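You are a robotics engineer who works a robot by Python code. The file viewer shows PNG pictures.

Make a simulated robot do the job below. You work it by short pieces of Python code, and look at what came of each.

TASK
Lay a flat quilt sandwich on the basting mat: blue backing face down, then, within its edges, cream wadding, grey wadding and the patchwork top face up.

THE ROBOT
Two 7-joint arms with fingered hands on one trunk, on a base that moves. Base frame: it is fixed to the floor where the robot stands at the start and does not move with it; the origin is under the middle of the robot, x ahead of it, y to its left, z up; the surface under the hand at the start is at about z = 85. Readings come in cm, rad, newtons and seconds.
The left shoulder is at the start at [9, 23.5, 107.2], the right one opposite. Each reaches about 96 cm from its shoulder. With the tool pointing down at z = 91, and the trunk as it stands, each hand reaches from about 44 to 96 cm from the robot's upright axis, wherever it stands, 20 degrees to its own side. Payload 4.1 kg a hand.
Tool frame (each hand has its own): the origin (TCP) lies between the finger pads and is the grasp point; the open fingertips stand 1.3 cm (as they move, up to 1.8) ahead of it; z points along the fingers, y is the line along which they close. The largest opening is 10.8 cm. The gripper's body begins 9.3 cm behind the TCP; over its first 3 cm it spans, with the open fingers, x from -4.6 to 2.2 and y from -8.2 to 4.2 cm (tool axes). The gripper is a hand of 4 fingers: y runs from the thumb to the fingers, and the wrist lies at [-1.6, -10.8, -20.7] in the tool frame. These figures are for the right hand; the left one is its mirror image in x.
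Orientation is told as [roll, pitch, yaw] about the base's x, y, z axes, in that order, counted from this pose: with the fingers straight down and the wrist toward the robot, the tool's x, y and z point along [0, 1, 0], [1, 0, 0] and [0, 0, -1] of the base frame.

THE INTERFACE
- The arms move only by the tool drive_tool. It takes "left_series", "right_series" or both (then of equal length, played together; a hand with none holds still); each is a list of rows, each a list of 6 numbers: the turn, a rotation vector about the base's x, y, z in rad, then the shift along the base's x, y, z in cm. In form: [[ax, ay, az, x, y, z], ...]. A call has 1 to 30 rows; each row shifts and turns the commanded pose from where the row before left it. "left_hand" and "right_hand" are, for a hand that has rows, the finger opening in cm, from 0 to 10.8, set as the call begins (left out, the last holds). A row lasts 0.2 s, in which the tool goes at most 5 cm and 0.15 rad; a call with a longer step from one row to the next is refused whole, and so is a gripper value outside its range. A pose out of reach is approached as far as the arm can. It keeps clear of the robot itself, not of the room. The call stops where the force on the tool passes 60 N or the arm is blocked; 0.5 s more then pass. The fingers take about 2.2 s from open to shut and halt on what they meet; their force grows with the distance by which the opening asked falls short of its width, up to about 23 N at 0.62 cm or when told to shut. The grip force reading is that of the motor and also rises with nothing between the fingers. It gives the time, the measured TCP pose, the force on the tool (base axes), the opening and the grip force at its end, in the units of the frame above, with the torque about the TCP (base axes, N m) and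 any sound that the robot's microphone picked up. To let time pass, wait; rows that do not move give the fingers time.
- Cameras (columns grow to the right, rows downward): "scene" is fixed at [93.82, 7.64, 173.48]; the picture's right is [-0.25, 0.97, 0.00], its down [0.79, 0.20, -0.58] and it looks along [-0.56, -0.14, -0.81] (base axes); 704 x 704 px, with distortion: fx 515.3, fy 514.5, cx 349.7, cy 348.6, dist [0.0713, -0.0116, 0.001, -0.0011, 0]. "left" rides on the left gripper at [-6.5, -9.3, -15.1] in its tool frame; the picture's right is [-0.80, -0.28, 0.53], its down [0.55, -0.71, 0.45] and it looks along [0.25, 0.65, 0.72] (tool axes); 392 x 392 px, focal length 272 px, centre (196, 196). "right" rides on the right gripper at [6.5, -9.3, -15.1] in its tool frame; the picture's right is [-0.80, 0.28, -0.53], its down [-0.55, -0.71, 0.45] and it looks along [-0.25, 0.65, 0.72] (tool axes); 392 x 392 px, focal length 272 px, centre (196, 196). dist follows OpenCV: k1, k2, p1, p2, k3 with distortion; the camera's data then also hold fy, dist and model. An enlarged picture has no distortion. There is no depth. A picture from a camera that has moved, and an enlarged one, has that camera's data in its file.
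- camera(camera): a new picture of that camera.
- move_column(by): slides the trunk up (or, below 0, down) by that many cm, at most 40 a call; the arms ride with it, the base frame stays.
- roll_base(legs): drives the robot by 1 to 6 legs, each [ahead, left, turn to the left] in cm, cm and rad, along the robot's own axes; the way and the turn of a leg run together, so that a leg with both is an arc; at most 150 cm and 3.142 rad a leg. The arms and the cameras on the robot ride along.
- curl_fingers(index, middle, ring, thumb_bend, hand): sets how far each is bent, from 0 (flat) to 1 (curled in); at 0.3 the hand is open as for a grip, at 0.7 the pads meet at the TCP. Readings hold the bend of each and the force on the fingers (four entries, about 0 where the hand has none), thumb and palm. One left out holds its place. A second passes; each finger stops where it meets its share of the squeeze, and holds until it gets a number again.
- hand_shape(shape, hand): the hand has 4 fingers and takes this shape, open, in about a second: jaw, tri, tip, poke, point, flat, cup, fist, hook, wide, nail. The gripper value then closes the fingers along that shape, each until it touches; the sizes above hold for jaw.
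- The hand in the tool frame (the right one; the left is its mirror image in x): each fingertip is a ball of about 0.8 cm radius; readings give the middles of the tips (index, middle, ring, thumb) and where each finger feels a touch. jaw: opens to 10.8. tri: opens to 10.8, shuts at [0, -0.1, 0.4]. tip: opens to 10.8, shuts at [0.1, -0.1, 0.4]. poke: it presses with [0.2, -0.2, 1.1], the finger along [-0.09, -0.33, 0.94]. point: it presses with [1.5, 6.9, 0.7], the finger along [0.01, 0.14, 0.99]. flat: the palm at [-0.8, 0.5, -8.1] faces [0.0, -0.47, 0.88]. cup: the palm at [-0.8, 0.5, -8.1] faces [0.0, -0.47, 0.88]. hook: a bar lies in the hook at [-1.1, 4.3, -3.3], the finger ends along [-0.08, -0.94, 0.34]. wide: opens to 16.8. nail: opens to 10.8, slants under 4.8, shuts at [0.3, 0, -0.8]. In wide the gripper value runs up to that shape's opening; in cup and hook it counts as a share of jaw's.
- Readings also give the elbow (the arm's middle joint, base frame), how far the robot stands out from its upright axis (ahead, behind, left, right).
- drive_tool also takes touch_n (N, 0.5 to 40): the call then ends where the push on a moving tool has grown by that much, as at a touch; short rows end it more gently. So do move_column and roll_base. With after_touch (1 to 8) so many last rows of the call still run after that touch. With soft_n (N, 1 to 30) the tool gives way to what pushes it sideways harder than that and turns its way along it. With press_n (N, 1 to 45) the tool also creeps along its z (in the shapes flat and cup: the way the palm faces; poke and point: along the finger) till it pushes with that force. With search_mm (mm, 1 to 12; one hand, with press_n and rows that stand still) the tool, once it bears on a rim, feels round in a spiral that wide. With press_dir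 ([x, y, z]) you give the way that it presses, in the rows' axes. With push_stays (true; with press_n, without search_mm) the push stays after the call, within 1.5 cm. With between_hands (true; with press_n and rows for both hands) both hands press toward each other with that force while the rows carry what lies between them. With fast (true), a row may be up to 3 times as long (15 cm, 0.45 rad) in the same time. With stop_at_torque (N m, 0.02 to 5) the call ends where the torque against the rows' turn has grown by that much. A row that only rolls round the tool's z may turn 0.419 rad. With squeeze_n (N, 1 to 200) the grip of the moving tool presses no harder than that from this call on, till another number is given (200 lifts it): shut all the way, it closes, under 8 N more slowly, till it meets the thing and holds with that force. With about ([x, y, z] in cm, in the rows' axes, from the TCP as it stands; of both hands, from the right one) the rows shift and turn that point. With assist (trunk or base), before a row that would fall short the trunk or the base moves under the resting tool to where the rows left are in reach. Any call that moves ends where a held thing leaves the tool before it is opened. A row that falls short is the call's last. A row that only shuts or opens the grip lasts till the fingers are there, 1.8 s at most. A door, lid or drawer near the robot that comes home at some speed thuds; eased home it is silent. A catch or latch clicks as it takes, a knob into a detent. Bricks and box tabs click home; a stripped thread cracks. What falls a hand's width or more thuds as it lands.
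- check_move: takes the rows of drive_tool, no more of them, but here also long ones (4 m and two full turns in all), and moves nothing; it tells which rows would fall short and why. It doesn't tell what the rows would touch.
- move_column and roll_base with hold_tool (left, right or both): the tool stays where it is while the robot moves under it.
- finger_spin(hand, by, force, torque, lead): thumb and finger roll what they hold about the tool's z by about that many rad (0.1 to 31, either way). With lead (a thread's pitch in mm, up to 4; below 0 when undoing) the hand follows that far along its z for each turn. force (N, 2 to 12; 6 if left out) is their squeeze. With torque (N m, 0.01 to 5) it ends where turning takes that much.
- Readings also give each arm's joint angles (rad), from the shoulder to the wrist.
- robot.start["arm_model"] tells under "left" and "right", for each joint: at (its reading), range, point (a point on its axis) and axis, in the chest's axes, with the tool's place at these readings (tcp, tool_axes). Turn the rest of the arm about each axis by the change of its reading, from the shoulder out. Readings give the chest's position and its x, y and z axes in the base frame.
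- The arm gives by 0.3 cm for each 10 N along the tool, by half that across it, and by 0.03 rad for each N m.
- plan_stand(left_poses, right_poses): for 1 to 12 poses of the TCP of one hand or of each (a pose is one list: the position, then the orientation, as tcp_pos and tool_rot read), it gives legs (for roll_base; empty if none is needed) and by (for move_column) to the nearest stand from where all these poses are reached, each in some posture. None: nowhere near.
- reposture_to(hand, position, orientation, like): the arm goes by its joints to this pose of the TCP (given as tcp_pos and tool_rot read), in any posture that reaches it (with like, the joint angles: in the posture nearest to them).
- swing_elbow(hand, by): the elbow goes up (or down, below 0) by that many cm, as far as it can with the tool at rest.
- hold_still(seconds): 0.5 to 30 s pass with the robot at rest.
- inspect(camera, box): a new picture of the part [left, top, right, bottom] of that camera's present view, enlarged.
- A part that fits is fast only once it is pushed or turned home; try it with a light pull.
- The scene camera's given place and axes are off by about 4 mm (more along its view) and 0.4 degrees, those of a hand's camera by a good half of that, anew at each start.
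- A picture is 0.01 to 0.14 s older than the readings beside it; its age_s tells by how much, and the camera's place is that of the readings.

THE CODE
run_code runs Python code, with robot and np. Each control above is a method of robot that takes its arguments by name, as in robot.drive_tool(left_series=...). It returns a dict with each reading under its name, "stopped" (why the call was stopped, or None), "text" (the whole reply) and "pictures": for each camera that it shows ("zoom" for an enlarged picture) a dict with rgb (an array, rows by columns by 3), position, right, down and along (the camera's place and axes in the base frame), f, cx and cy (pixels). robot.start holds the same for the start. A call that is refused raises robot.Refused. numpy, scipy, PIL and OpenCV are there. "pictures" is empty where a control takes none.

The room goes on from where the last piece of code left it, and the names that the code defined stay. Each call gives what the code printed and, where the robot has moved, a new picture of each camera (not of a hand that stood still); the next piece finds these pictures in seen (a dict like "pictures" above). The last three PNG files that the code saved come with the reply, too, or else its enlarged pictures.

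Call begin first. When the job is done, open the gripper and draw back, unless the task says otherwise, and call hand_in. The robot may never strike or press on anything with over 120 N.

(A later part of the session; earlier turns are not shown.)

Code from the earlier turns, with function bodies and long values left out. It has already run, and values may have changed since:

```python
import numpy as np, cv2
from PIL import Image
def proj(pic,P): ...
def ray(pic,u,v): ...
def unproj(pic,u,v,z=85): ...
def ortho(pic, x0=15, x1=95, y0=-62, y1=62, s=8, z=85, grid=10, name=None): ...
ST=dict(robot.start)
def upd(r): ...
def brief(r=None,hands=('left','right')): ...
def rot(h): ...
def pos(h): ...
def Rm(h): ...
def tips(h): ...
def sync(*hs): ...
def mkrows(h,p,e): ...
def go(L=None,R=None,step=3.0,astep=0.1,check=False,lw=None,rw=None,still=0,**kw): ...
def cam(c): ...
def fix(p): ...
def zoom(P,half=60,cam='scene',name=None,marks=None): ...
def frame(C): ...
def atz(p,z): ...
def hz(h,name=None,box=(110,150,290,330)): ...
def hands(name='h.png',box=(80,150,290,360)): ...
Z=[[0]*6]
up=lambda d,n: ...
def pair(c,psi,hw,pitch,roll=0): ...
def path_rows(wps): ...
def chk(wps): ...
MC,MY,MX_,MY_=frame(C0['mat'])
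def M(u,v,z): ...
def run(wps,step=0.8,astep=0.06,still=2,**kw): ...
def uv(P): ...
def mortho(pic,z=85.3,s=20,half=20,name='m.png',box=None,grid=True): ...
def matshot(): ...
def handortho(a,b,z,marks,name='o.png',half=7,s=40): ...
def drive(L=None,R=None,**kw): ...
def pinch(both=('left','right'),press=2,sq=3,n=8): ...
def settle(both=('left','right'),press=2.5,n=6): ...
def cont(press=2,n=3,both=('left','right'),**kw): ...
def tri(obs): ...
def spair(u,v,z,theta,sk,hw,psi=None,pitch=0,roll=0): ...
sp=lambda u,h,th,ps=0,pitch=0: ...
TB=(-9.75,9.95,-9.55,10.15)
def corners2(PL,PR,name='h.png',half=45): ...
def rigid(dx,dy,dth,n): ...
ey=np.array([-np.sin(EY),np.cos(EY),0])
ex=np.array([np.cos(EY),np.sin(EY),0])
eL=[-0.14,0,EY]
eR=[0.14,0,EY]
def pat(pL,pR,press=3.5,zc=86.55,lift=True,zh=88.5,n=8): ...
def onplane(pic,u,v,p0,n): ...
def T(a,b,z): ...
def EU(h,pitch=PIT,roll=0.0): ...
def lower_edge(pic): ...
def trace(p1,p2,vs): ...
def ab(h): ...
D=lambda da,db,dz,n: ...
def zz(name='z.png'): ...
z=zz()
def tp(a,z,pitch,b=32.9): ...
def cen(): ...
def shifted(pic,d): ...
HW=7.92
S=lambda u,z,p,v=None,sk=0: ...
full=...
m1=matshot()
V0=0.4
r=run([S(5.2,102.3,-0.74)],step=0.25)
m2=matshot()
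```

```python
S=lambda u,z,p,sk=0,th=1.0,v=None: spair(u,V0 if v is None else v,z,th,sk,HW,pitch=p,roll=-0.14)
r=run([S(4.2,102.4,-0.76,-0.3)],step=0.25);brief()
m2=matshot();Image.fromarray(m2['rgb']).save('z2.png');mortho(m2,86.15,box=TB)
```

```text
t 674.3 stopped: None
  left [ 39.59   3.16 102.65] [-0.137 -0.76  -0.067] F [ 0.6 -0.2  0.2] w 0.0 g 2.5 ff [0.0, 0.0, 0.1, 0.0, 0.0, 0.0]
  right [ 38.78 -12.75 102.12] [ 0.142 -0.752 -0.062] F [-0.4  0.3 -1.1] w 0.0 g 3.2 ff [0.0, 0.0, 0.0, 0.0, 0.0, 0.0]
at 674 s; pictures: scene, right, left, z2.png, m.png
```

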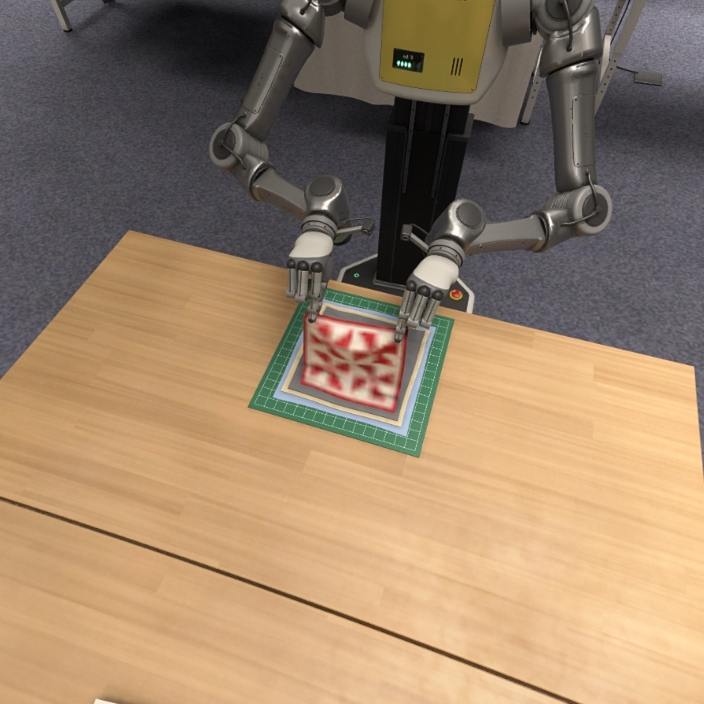

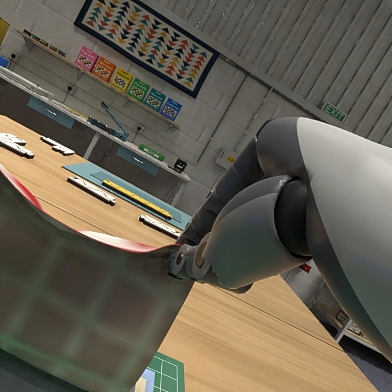

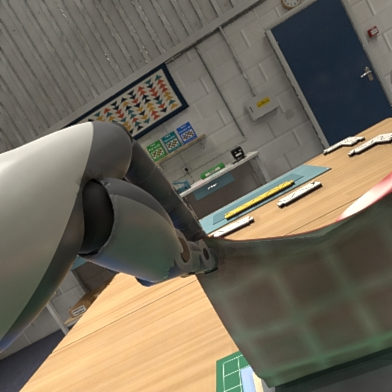

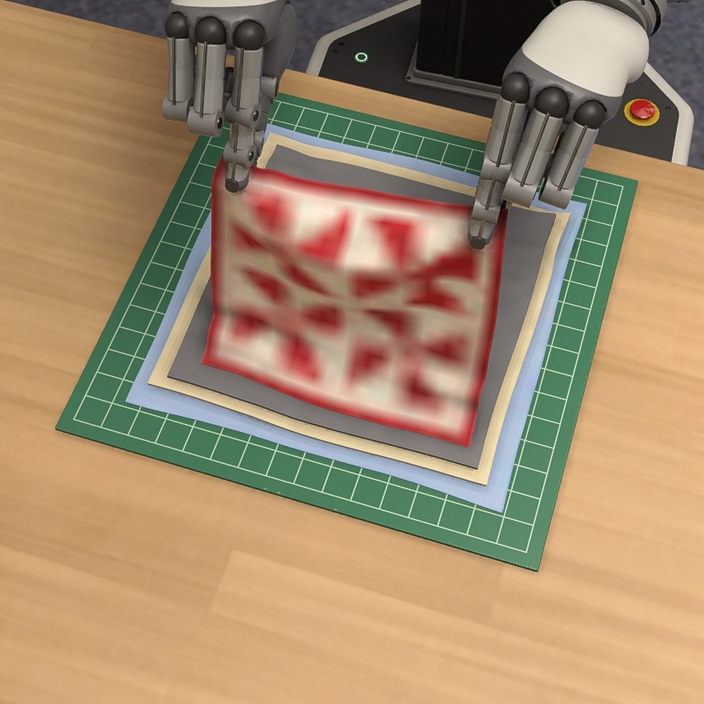

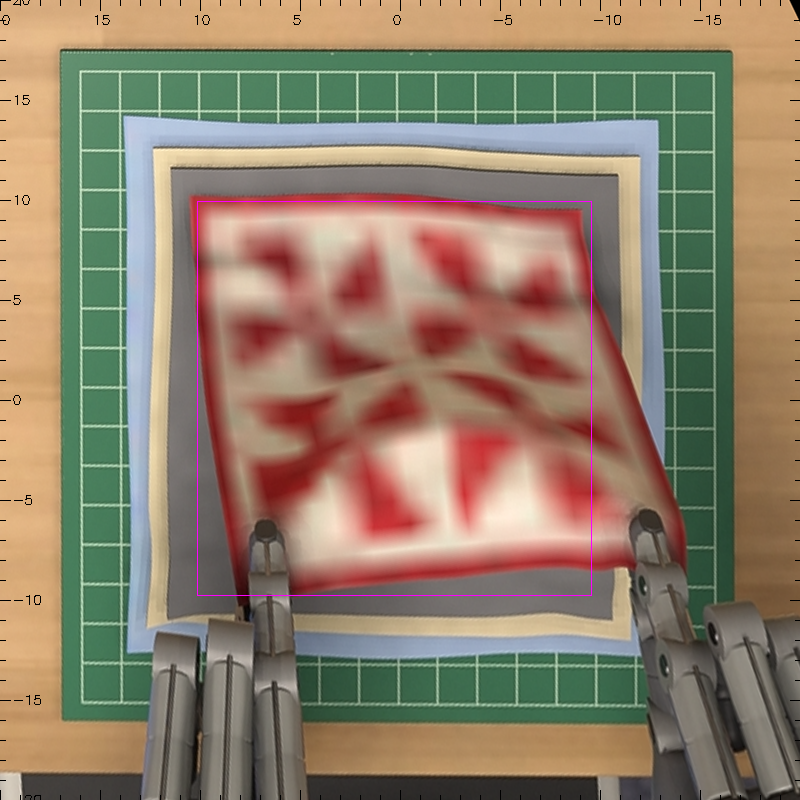

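```python
V0=0.2
r=run([S(2.6,101.0,-0.78,-0.2),S(0.5,99.1,-0.82,-0.1),S(-2.6,96.1,-0.88,0)],step=0.4);brief();print(ST['left_elbow'],ST['right_elbow'])
m2=matshot();Image.fromarray(m2['rgb']).save('z2.png');mortho(m2,86.15,box=TB)
```

```text
t 679.9 stopped: None
  left [32.7   3.5  96.29] [-0.133 -0.878 -0.069] F [-0.3  0.2 -0.1] w 0.0 g 3.1 ff [0.1, 0.0, 0.0, 0.0, 0.1, 0.0]
  right [ 31.9  -12.61  95.86] [ 0.146 -0.876 -0.067] F [ 0.4 -0.2 -0.4] w 0.0 g 2.6 ff [0.0, 0.0, 0.0, 0.0, 0.1, 0.0]
[-13.15, 32.11, 94.77] [-9.52, -43.34, 97.8]
at 680 s; pictures: scene, right, left, z2.png, m.png
```

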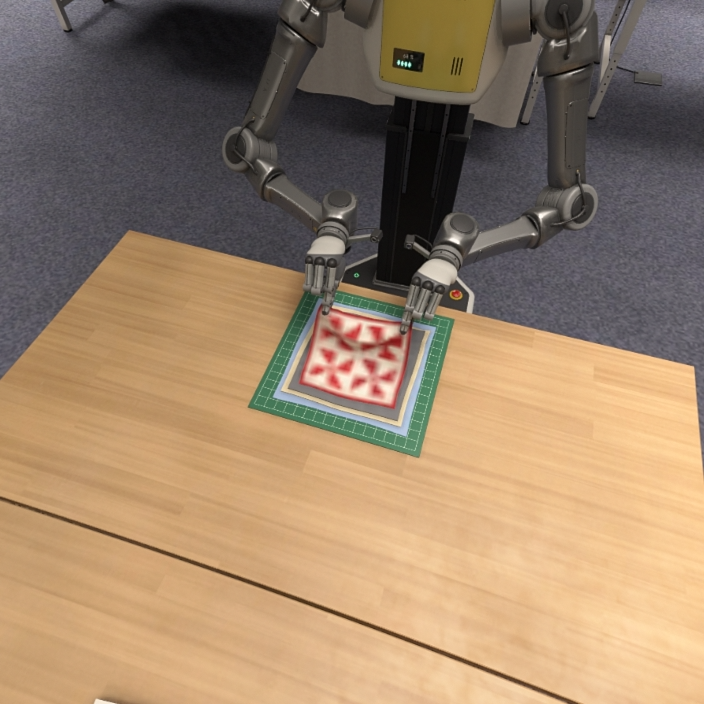

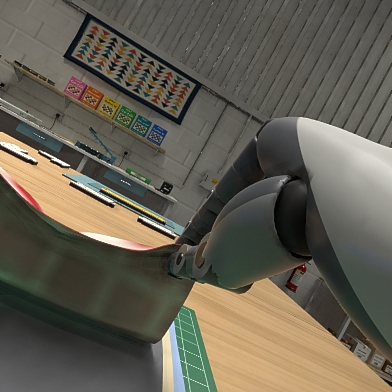

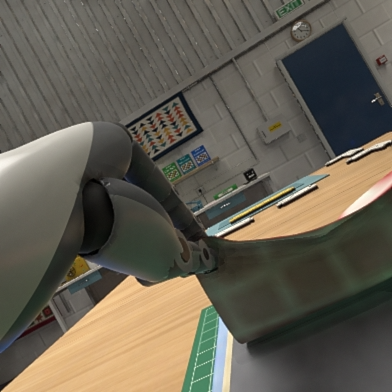

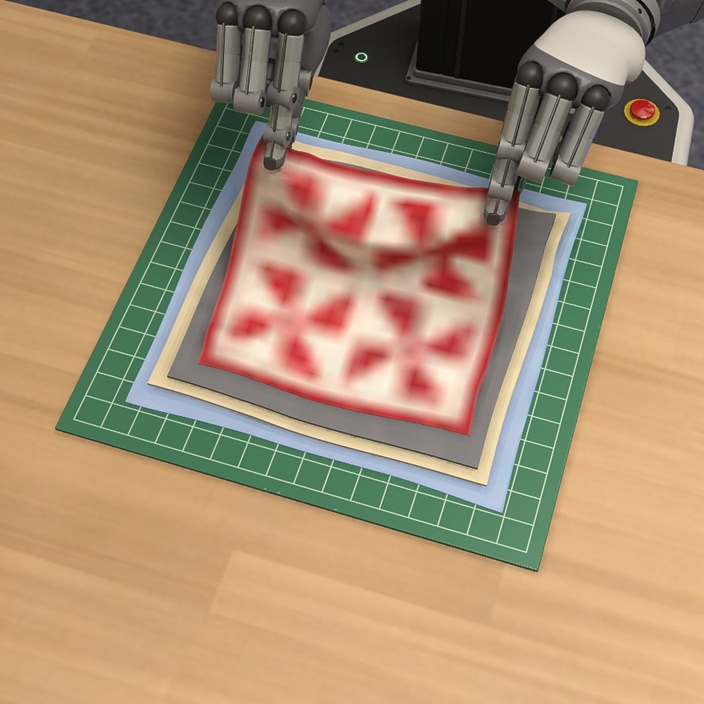

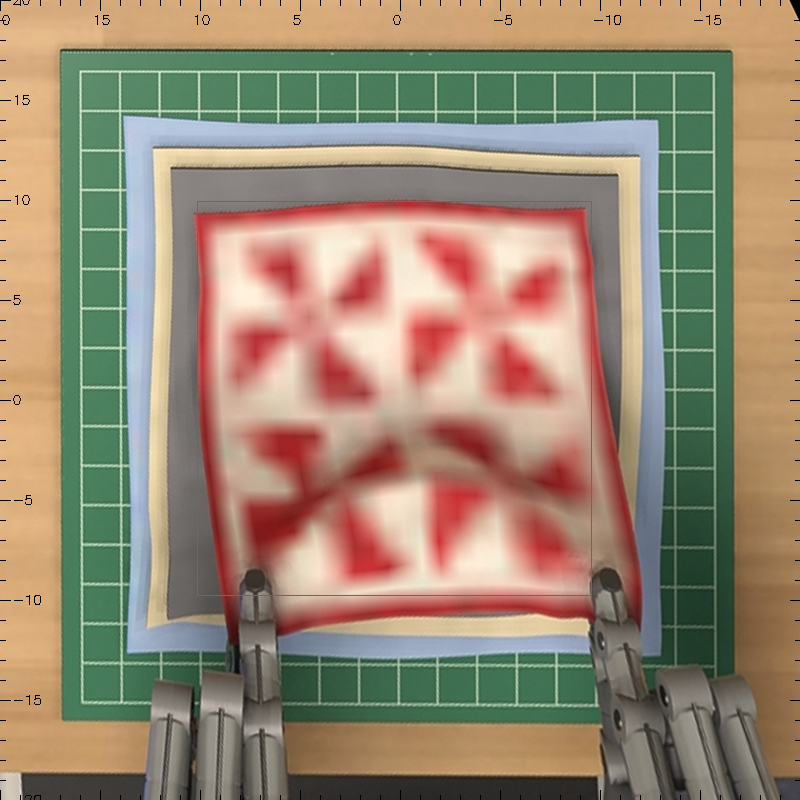

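```python
HW=8.0
r=run([S(-4.9,93.2,-0.94,0.1,th=1.2),S(-6.6,90.7,-1.0,0.1,th=1.2)],step=0.35);brief();print(ST['left_elbow'],ST['right_elbow'])
m2=matshot();Image.fromarray(m2['rgb']).save('z2.png');mortho(m2,86.15,box=TB)
a,b=hands(box=(40,130,300,390))
```

```text
t 684.5 stopped: None
  left [28.76  3.79 90.58] [-0.135 -0.999 -0.067] F [0.8 0.1 0.5] w 0.0 g 2.6 ff [0.1, 0.1, 0.0, 0.0, 0.1, 0.0]
  right [ 27.76 -12.4   90.58] [ 0.143 -0.999 -0.07 ] F [-0.6 -0.3  0. ] w 0.0 g 2.5 ff [0.0, 0.0, 0.0, 0.0, 0.1, 0.0]
[-18.2, 32.69, 92.96] [-13.39, -43.3, 95.82]
at 685 s; pictures: scene, right, left, z2.png, m.png, h.png
```

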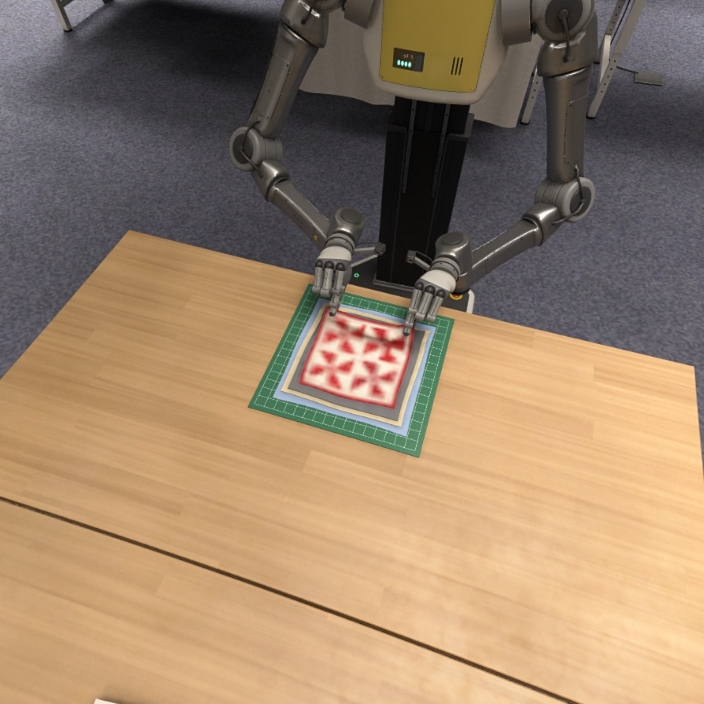

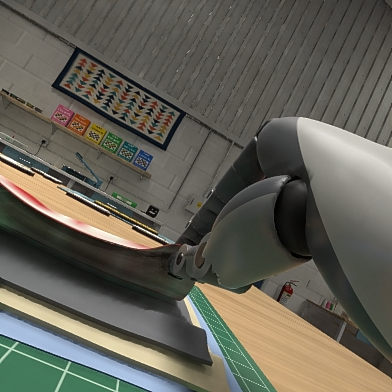

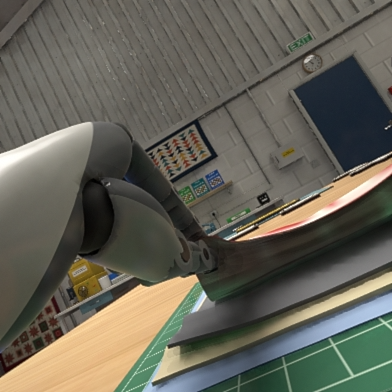

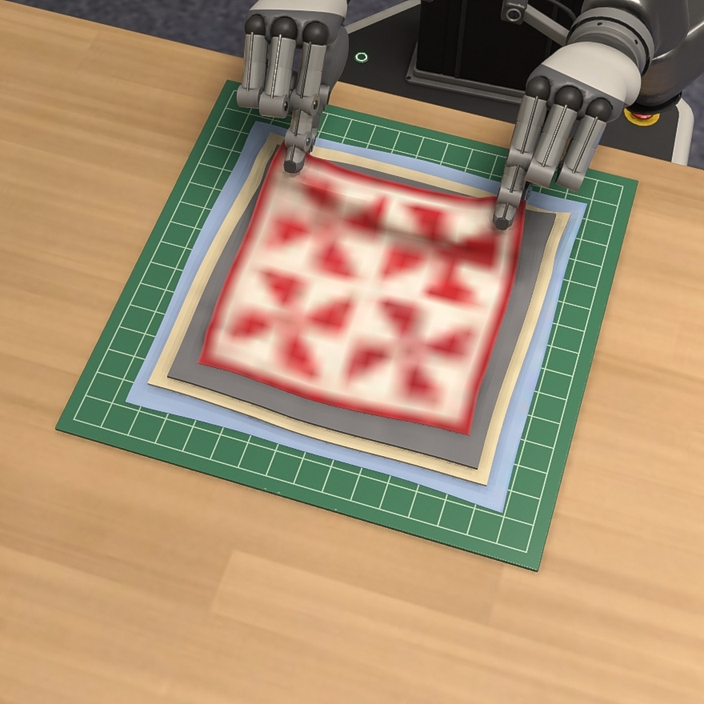

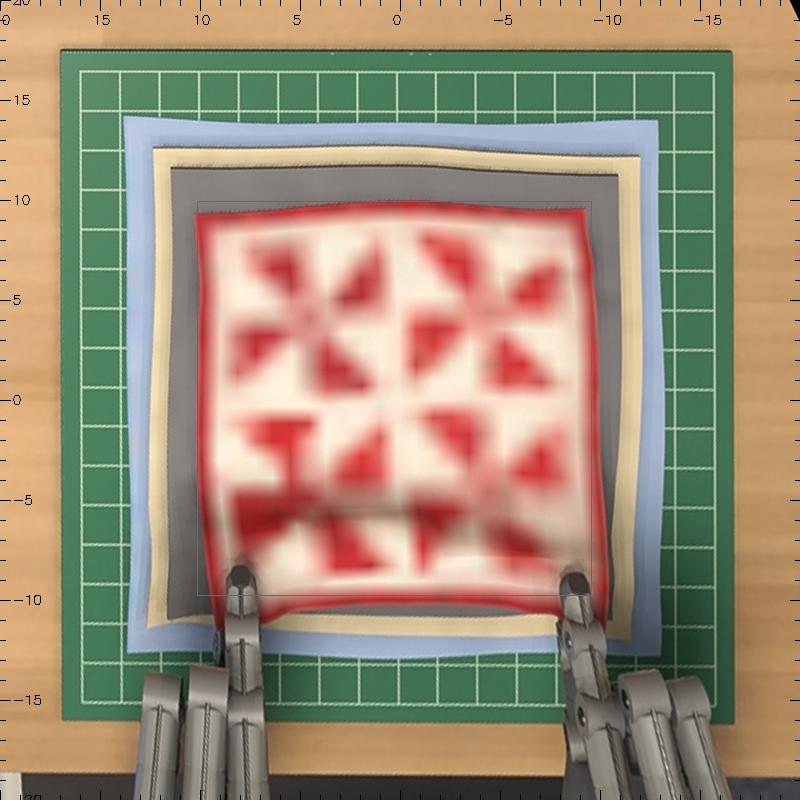

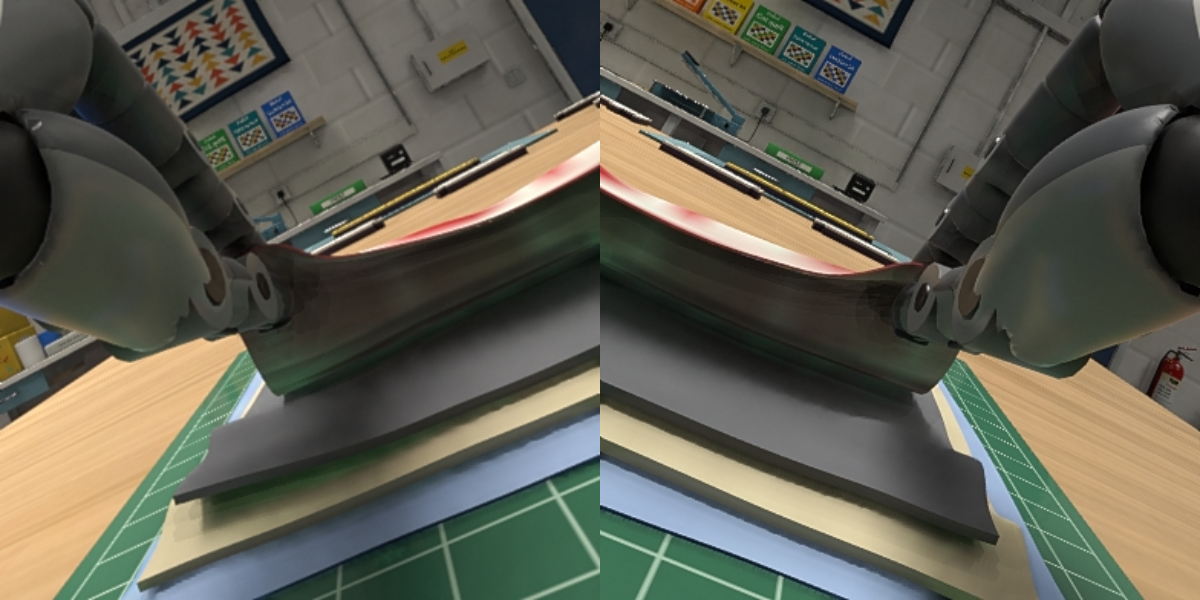

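```python
r=run([S(-7.6,89.5,-1.0,0.0)],step=0.3);brief()
a,b=hands('h1.png',box=(40,130,300,390))
back=lambda d,dz,n:[np.r_[0,0,0,(-d*MX_+np.array([0,0,dz]))/n]]*n
r=drive(back(0.0,0.3,3)+Z*1,back(0.0,0.3,3)+Z*1,left_hand=1.6,right_hand=1.6);brief()
r=drive(back(4.0,0.0,12)+Z*3,back(4.0,0.0,12)+Z*3);brief()
m2=matshot();mortho(m2,86.15,box=TB)
a,b=hands(box=(40,130,300,390))
```

```text
t 686.2 stopped: None
  left [27.76  3.78 89.38] [-0.137 -0.999 -0.065] F [-0.1 -1.   0.2] w 0.0 g 2.9 ff [0.0, 0.0, 0.1, 0.0, 0.0, 0.1]
  right [ 26.74 -12.22  89.17] [ 0.144 -1.    -0.069] F [ 0.3  0.3 -0.3] w 0.0 g 3.0 ff [0.0, 0.0, 0.0, 0.0, 0.0, 0.0]
t 687.2 stopped: None
  left [27.98  3.8  89.82] [-0.137 -0.999 -0.065] F [0.4 0.  0.3] w 1.54 g 0.0 ff [0.1, 0.1, 0.0, 0.0, 0.0, 0.1]
  right [ 26.79 -12.34  89.46] [ 0.144 -0.998 -0.069] F [ 0.1  0.7 -0.7] w 1.88 g 0.0 ff [0.0, 0.0, 0.1, 0.0, 0.1, 0.1]
t 690.3 stopped: None
  left [23.68  4.   89.89] [-0.135 -0.998 -0.064] F [-0.6  0.8 -0.1] w 1.55 g 0.0 ff [0.1, 0.1, 0.1, 0.0, 0.0, 0.1]
  right [ 22.71 -12.11  89.63] [ 0.144 -1.    -0.069] F [-0.4  0.5  0.1] w 1.89 g 0.1 ff [0.1, 0.0, 0.1, 0.1, 0.0, 0.1]
at 690 s; pictures: scene, right, left, h1.png, m.png, h.png
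```

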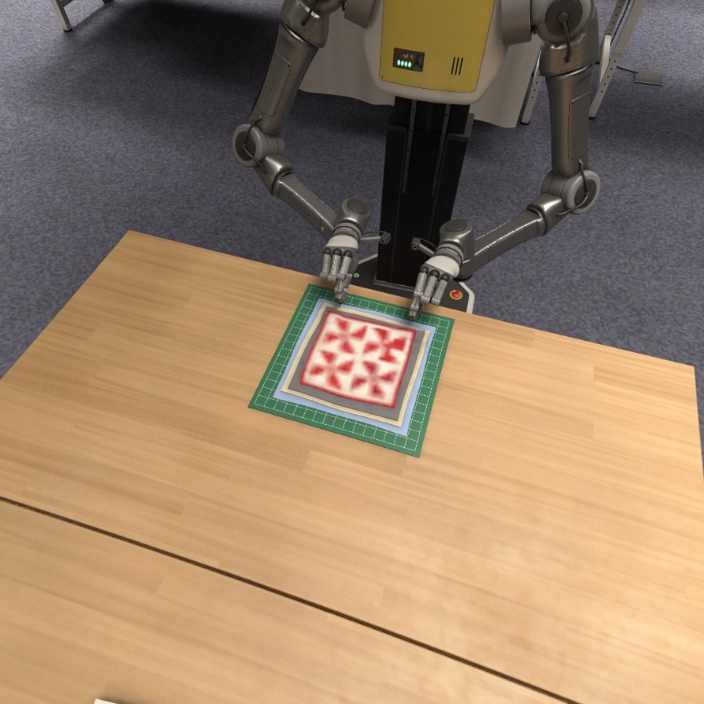

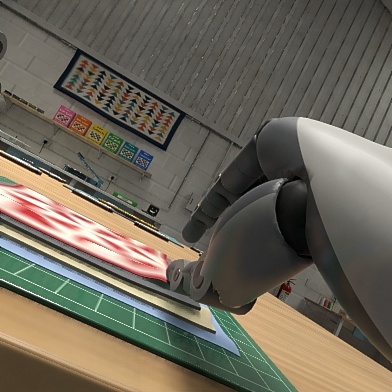

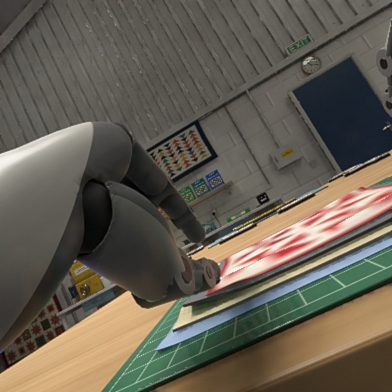

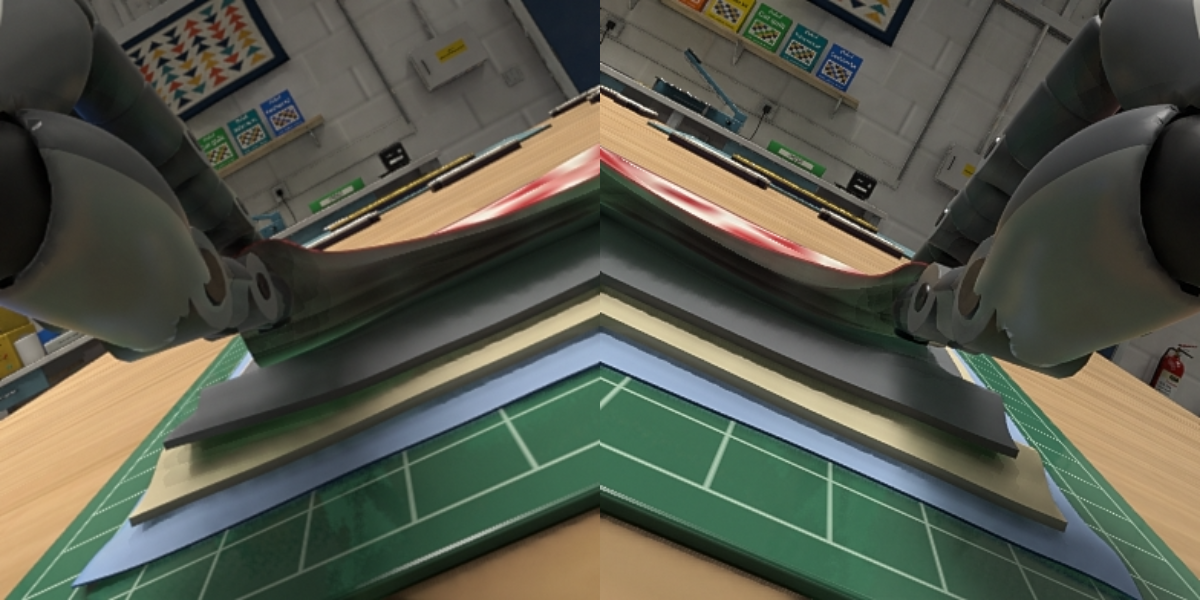

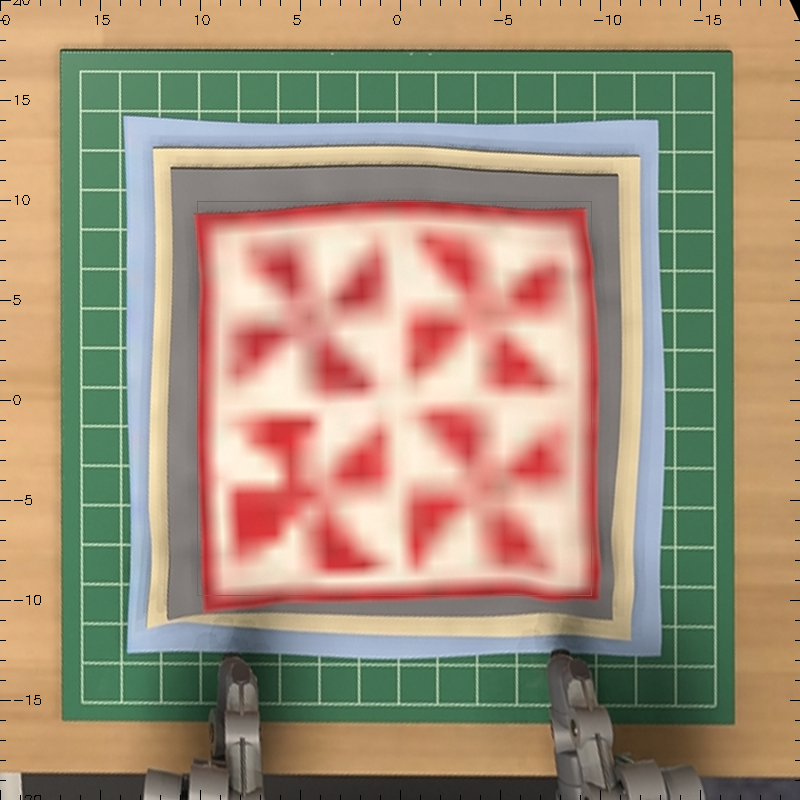

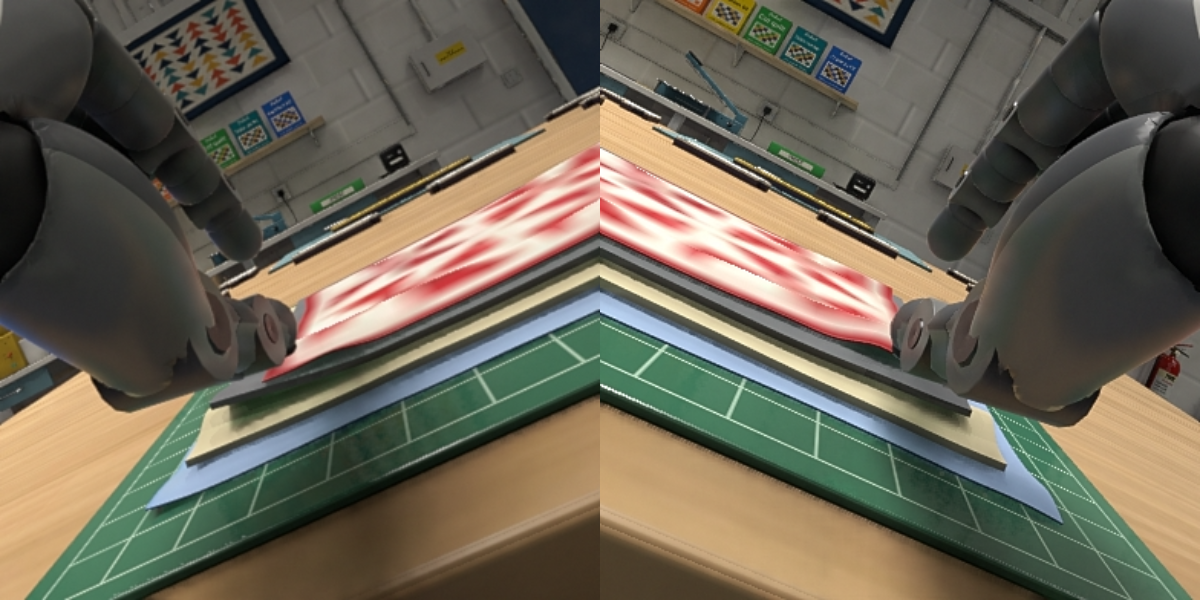

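```python
r=run([spair(-14,0.2,89.8,0,0,14,pitch=-1.0,roll=-0.14)],step=1.0);brief()
a=robot.inspect(camera='left',box=[200,170,392,362])['pictures']['zoom'];b=robot.inspect(camera='right',box=[0,170,192,362])['pictures']['zoom']
Image.fromarray(np.hstack([cv2.resize(a['rgb'],(800,800)),cv2.resize(b['rgb'],(800,800))])).save('h.png')
z=fix(robot.inspect(camera='scene',box=[265,280,445,460])['pictures']['zoom']);Image.fromarray(z['rgb']).save('z.png')
```

```text
t 692.2 stopped: None
  left [22.03 10.12 89.84] [-0.135 -0.998 -0.066] F [ 0.9  0.4 -0.6] w 1.55 g 0.1 ff [0.0, 0.0, 0.1, 0.1, 0.0, 0.0]
  right [ 19.98 -17.78  89.47] [ 0.144 -0.998 -0.069] F [ 0.  -0.4  0.2] w 1.89 g 0.1 ff [0.0, 0.0, 0.1, 0.0, 0.1, 0.0]
at 692 s; pictures: scene, right, left, h.png, z.png
```

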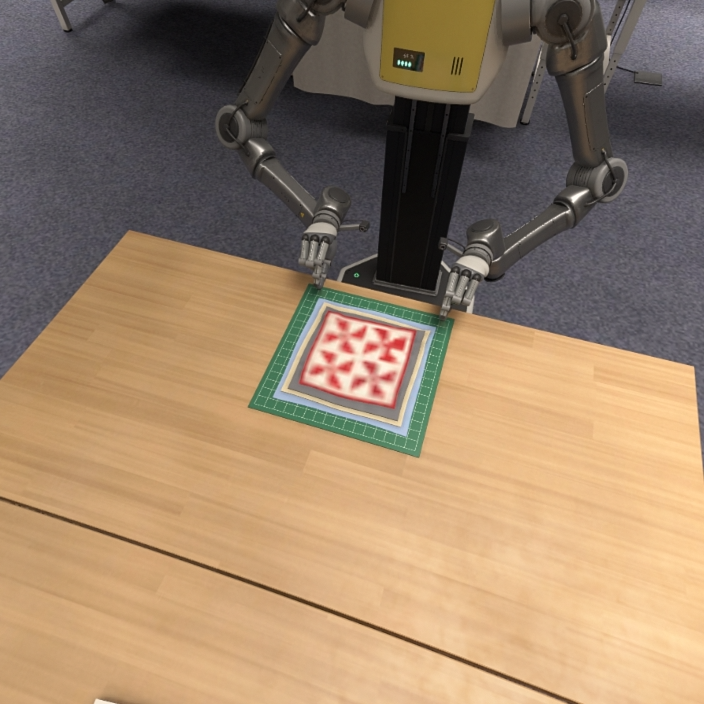

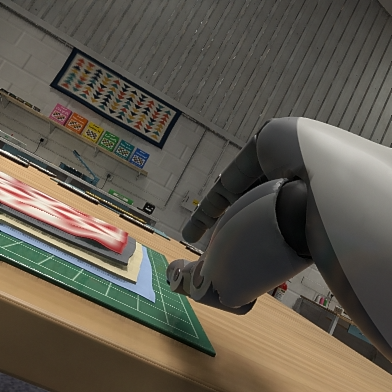

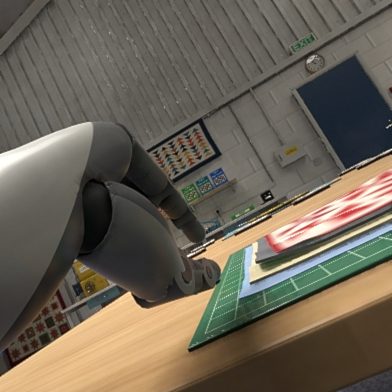

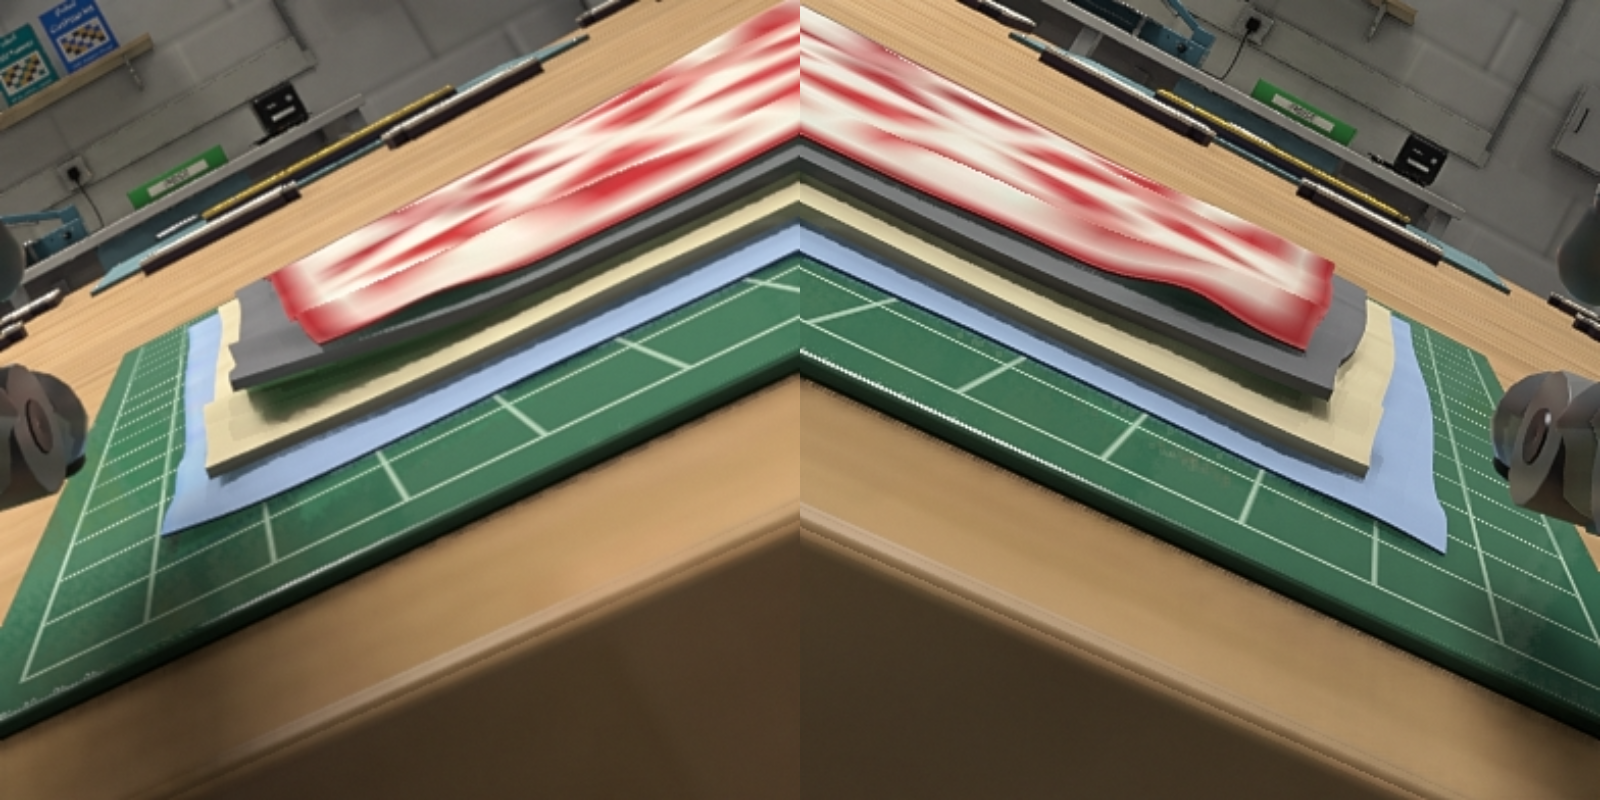

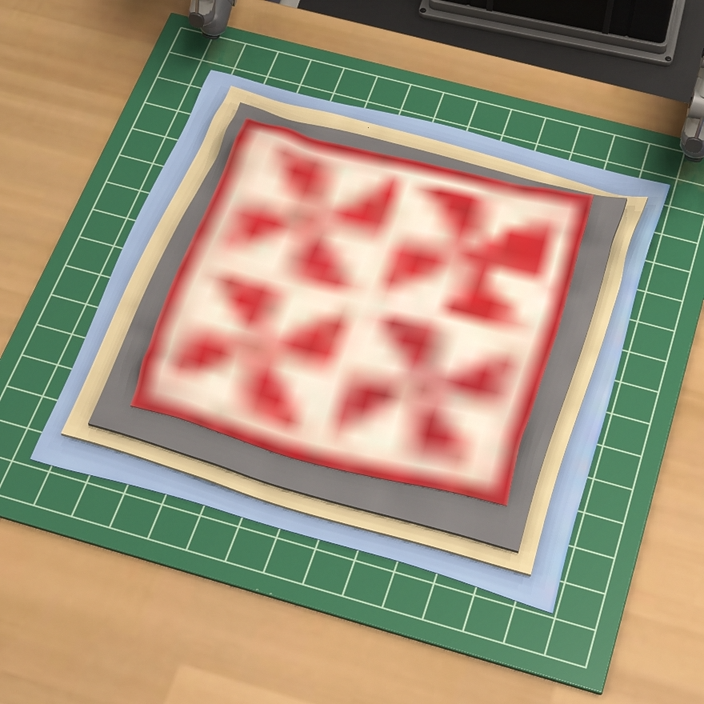

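```python
print(eL,eR)
eL=[-0.1,-0.15,MY];eR=[0.1,-0.15,MY]
w=[spair(-13,0.2,95,0,0,13,pitch=-0.9,roll=-0.14),dict(L=(M(-8.5,9.8,93),eL),R=(M(-7.8,-9.6,93),eR))]
print(chk(w))
r=run(w,step=1.2,astep=0.06,left_hand=0,right_hand=0,squeeze_n=3);brief();print(ST['left_elbow'],ST['right_elbow'])
for h in('left','right'): print(h,[np.round(np.r_[uv(t),t[2]],2) for t in tips(h)[[0,3]]])
```

```text
[-0.14, 0, np.float64(-0.06719517620178168)] [0.14, 0, np.float64(-0.06719517620178168)]
every row is in reach
left fingertips at the last pose, as now bent (base frame): [[28.7, 5.3, 92.9], [26.0, 6.9, 97.9], [25.6, 8.8, 98.5], [25.4, 5.5, 92.5]]
right fingertips at the last pose, as now bent (base frame): [[28.2, -14.0, 92.6], [25.3, -15.4, 97.5], [24.7, -17.2, 98.3], [24.9, -13.9, 92.2]]
t 696.7 stopped: None
  left [27.15  5.4  93.08] [-0.098 -0.151 -0.059] F [-0.1  1.   0.5] w 0.0 g 3.5 ff [0.0, 0.0, 0.0, 0.0, 0.0, 0.1]
  right [ 26.42 -14.05  92.75] [ 0.102 -0.152 -0.064] F [ 0.  -0.1 -0.1] w 0.0 g 3.1 ff [0.0, 0.1, 0.0, 0.1, 0.0, 0.1]
[-5.25, 36.22, 101.18] [-5.3, -44.14, 101.76]
left [array([-7.92,  9.58, 92.66]), array([-9.18,  9.63, 92.64])]
right [array([-7.63, -9.44, 92.43]), array([-8.73, -9.62, 92.28])]
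at 697 s; pictures: scene, right, left
```

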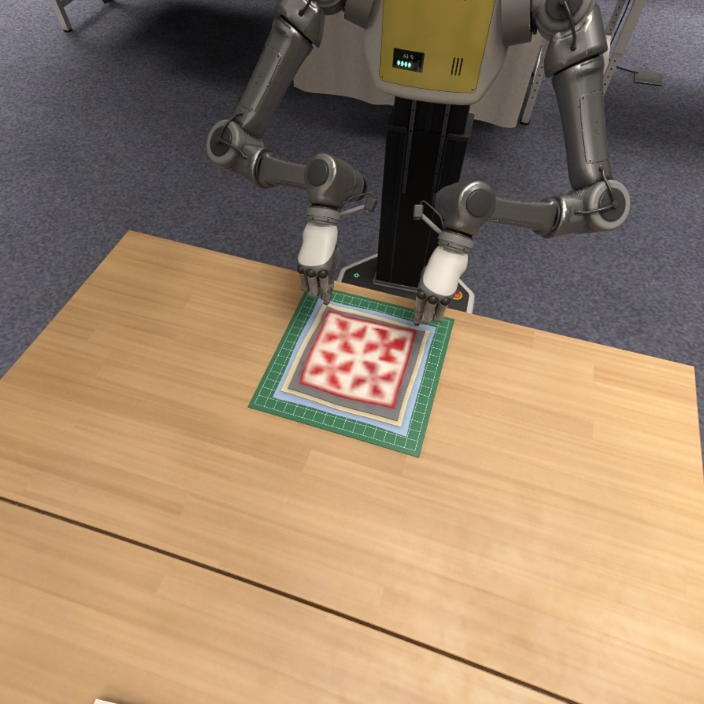

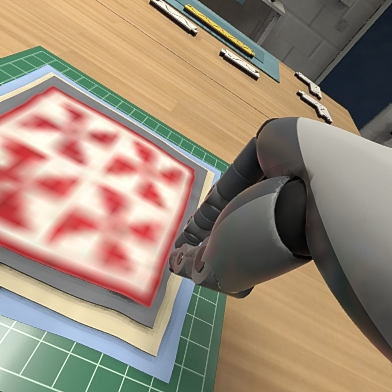

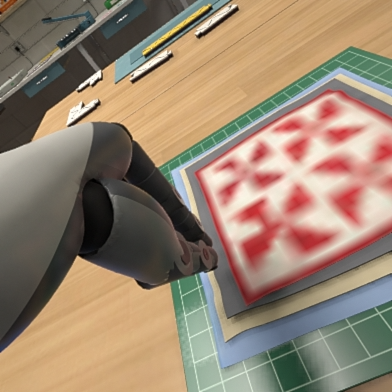

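```python
r=pat(M(-8.6,9.7,0),M(-7.9,-9.6,0),press=1.5,zc=87.9,lift=False,zh=90,n=10);brief()
a,b=hands('h1.png',box=(40,130,300,390))
r=drive(up(0.2,4)+up(0.6,5),up(0.2,4)+up(0.6,5));brief()
a,b=hands(box=(40,130,300,390))
m2=matshot();mortho(m2,86.15)
```

```text
[('left', 87.54, [0.09, -0.1, -0.07]), ('right', 87.47, [-0.12, -0.1, 0.53])]
t 704.1 stopped: None
  left [26.99  5.37 87.54] [-0.097 -0.152 -0.058] F [0.3 0.  0.3] w 0.0 g 2.9 ff [0.0, 0.0, 0.0, 0.1, 0.0, 0.1]
  right [ 26.5  -14.1   87.47] [ 0.1   -0.148 -0.066] F [-0.7  0.2  1.3] w 0.0 g 3.2 ff [0.0, 0.0, 0.0, 0.1, 0.0, 0.0]
t 706.4 stopped: None
  left [27.08  5.49 91.31] [-0.099 -0.15  -0.06 ] F [ 0.3  0.1 -0.5] w 0.0 g 3.5 ff [0.1, 0.0, 0.1, 0.1, 0.0, 0.0]
  right [ 26.43 -14.06  90.99] [ 0.1   -0.148 -0.066] F [0.  0.1 0.1] w 0.0 g 3.0 ff [0.0, 0.0, 0.0, 0.0, 0.1, 0.0]
at 708 s; pictures: scene, right, left, h1.png, h.png, m.png
```

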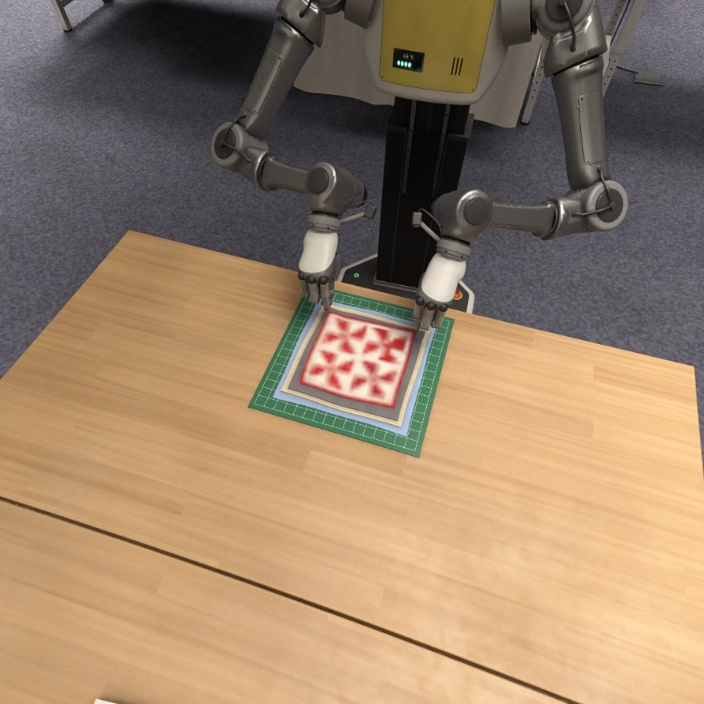

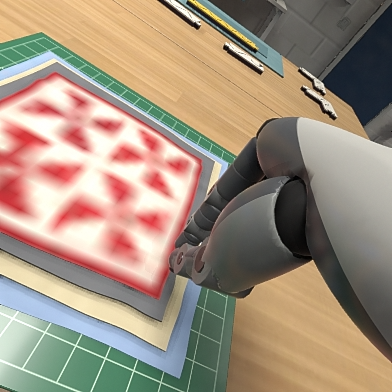

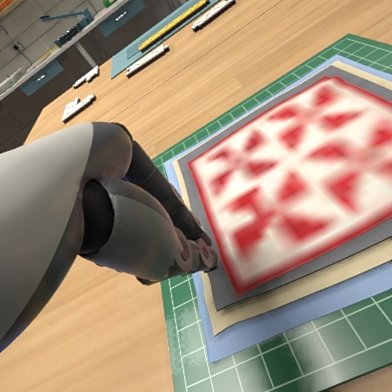

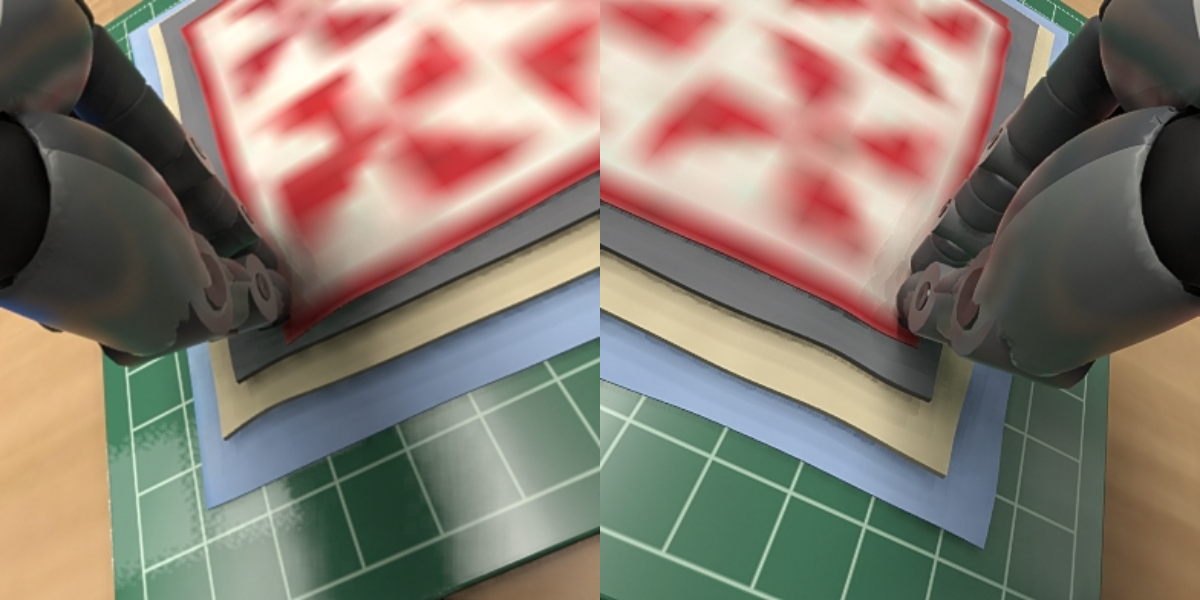

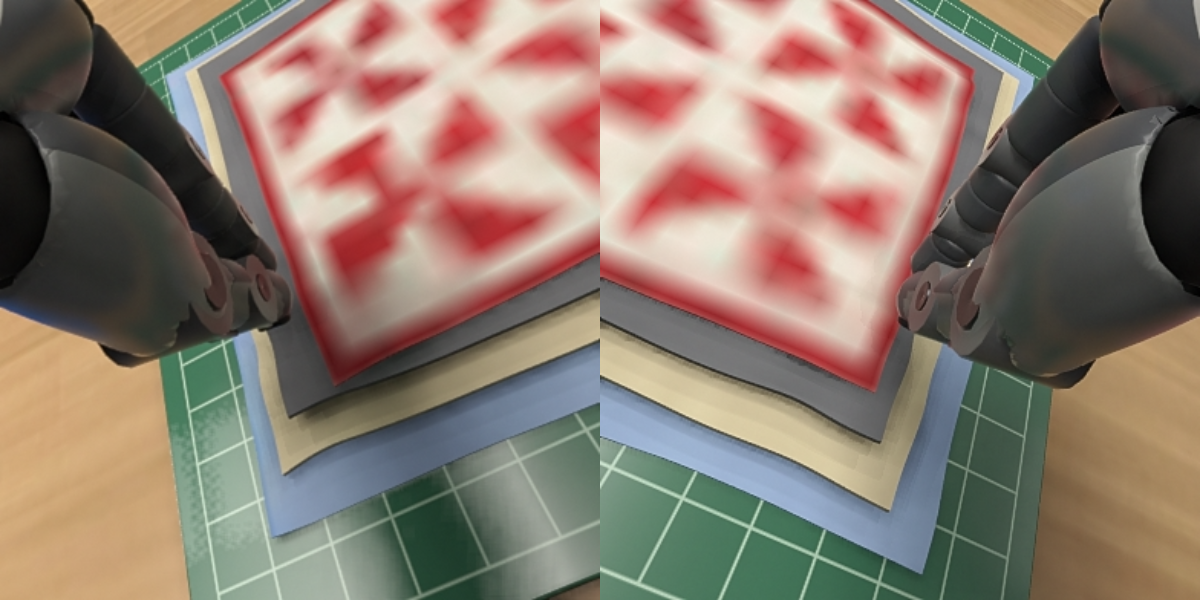

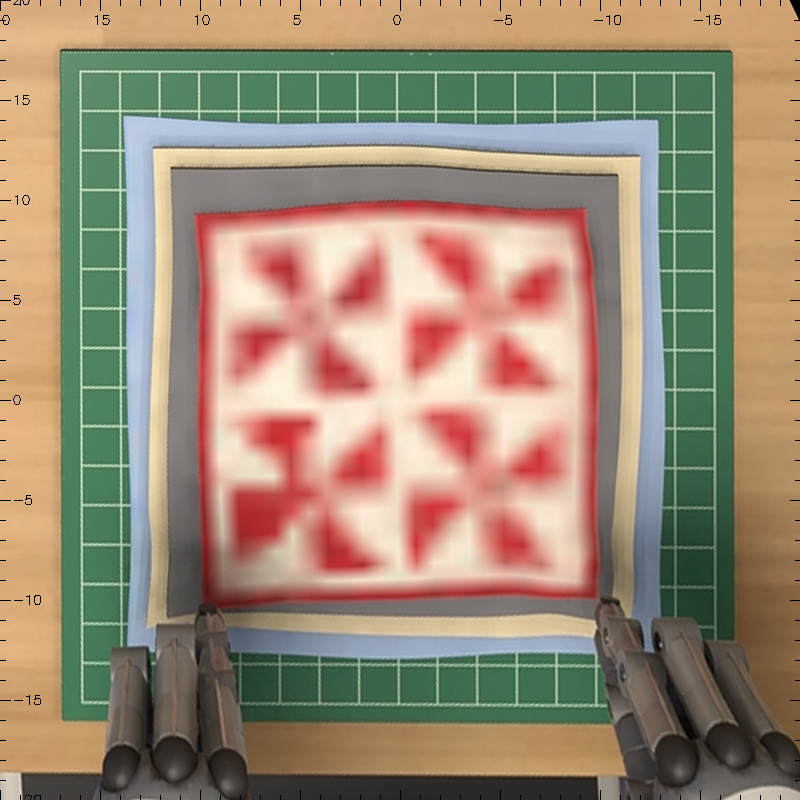

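```python
eL=[-0.14,-0.15,MY];eR=[0.14,-0.15,MY]
r=pat(M(-10.8,9.0,0),M(-10.4,-8.0,0),press=2.0,zc=87.7,lift=False,zh=90,n=10);brief()
a,b=hands('h1.png',box=(40,130,300,390))
r=drive(up(0.2,4)+up(0.6,5),up(0.2,4)+up(0.6,5));brief()
a,b=hands(box=(40,130,300,390))
```

```text
[('left', 87.07, [0.13, 0.3, 0.62]), ('right', 87.02, [-0.1, 0.23, 0.43])]
t 715.0 stopped: None
  left [25.01  4.72 87.07] [-0.147 -0.148 -0.067] F [0.1 0.5 1.9] w 0.0 g 2.9 ff [0.0, 0.1, 0.0, 0.0, 0.1, 0.0]
  right [ 24.08 -12.15  87.02] [ 0.141 -0.146 -0.065] F [-0.4  0.9  2. ] w 0.0 g 2.9 ff [0.1, 0.0, 0.0, 0.0, 0.1, 0.0]
t 718.1 stopped: None
  left [25.01  4.84 90.64] [-0.145 -0.149 -0.07 ] F [-0.5  0.1  0.3] w 0.0 g 3.0 ff [0.0, 0.0, 0.0, 0.0, 0.1, 0.1]
  right [ 24.2  -11.99  90.81] [ 0.141 -0.144 -0.065] F [-0.7 -0.5 -0.4] w 0.0 g 3.2 ff [0.1, 0.0, 0.0, 0.0, 0.0, 0.0]
at 718 s; pictures: scene, right, left, h1.png, h.png
```

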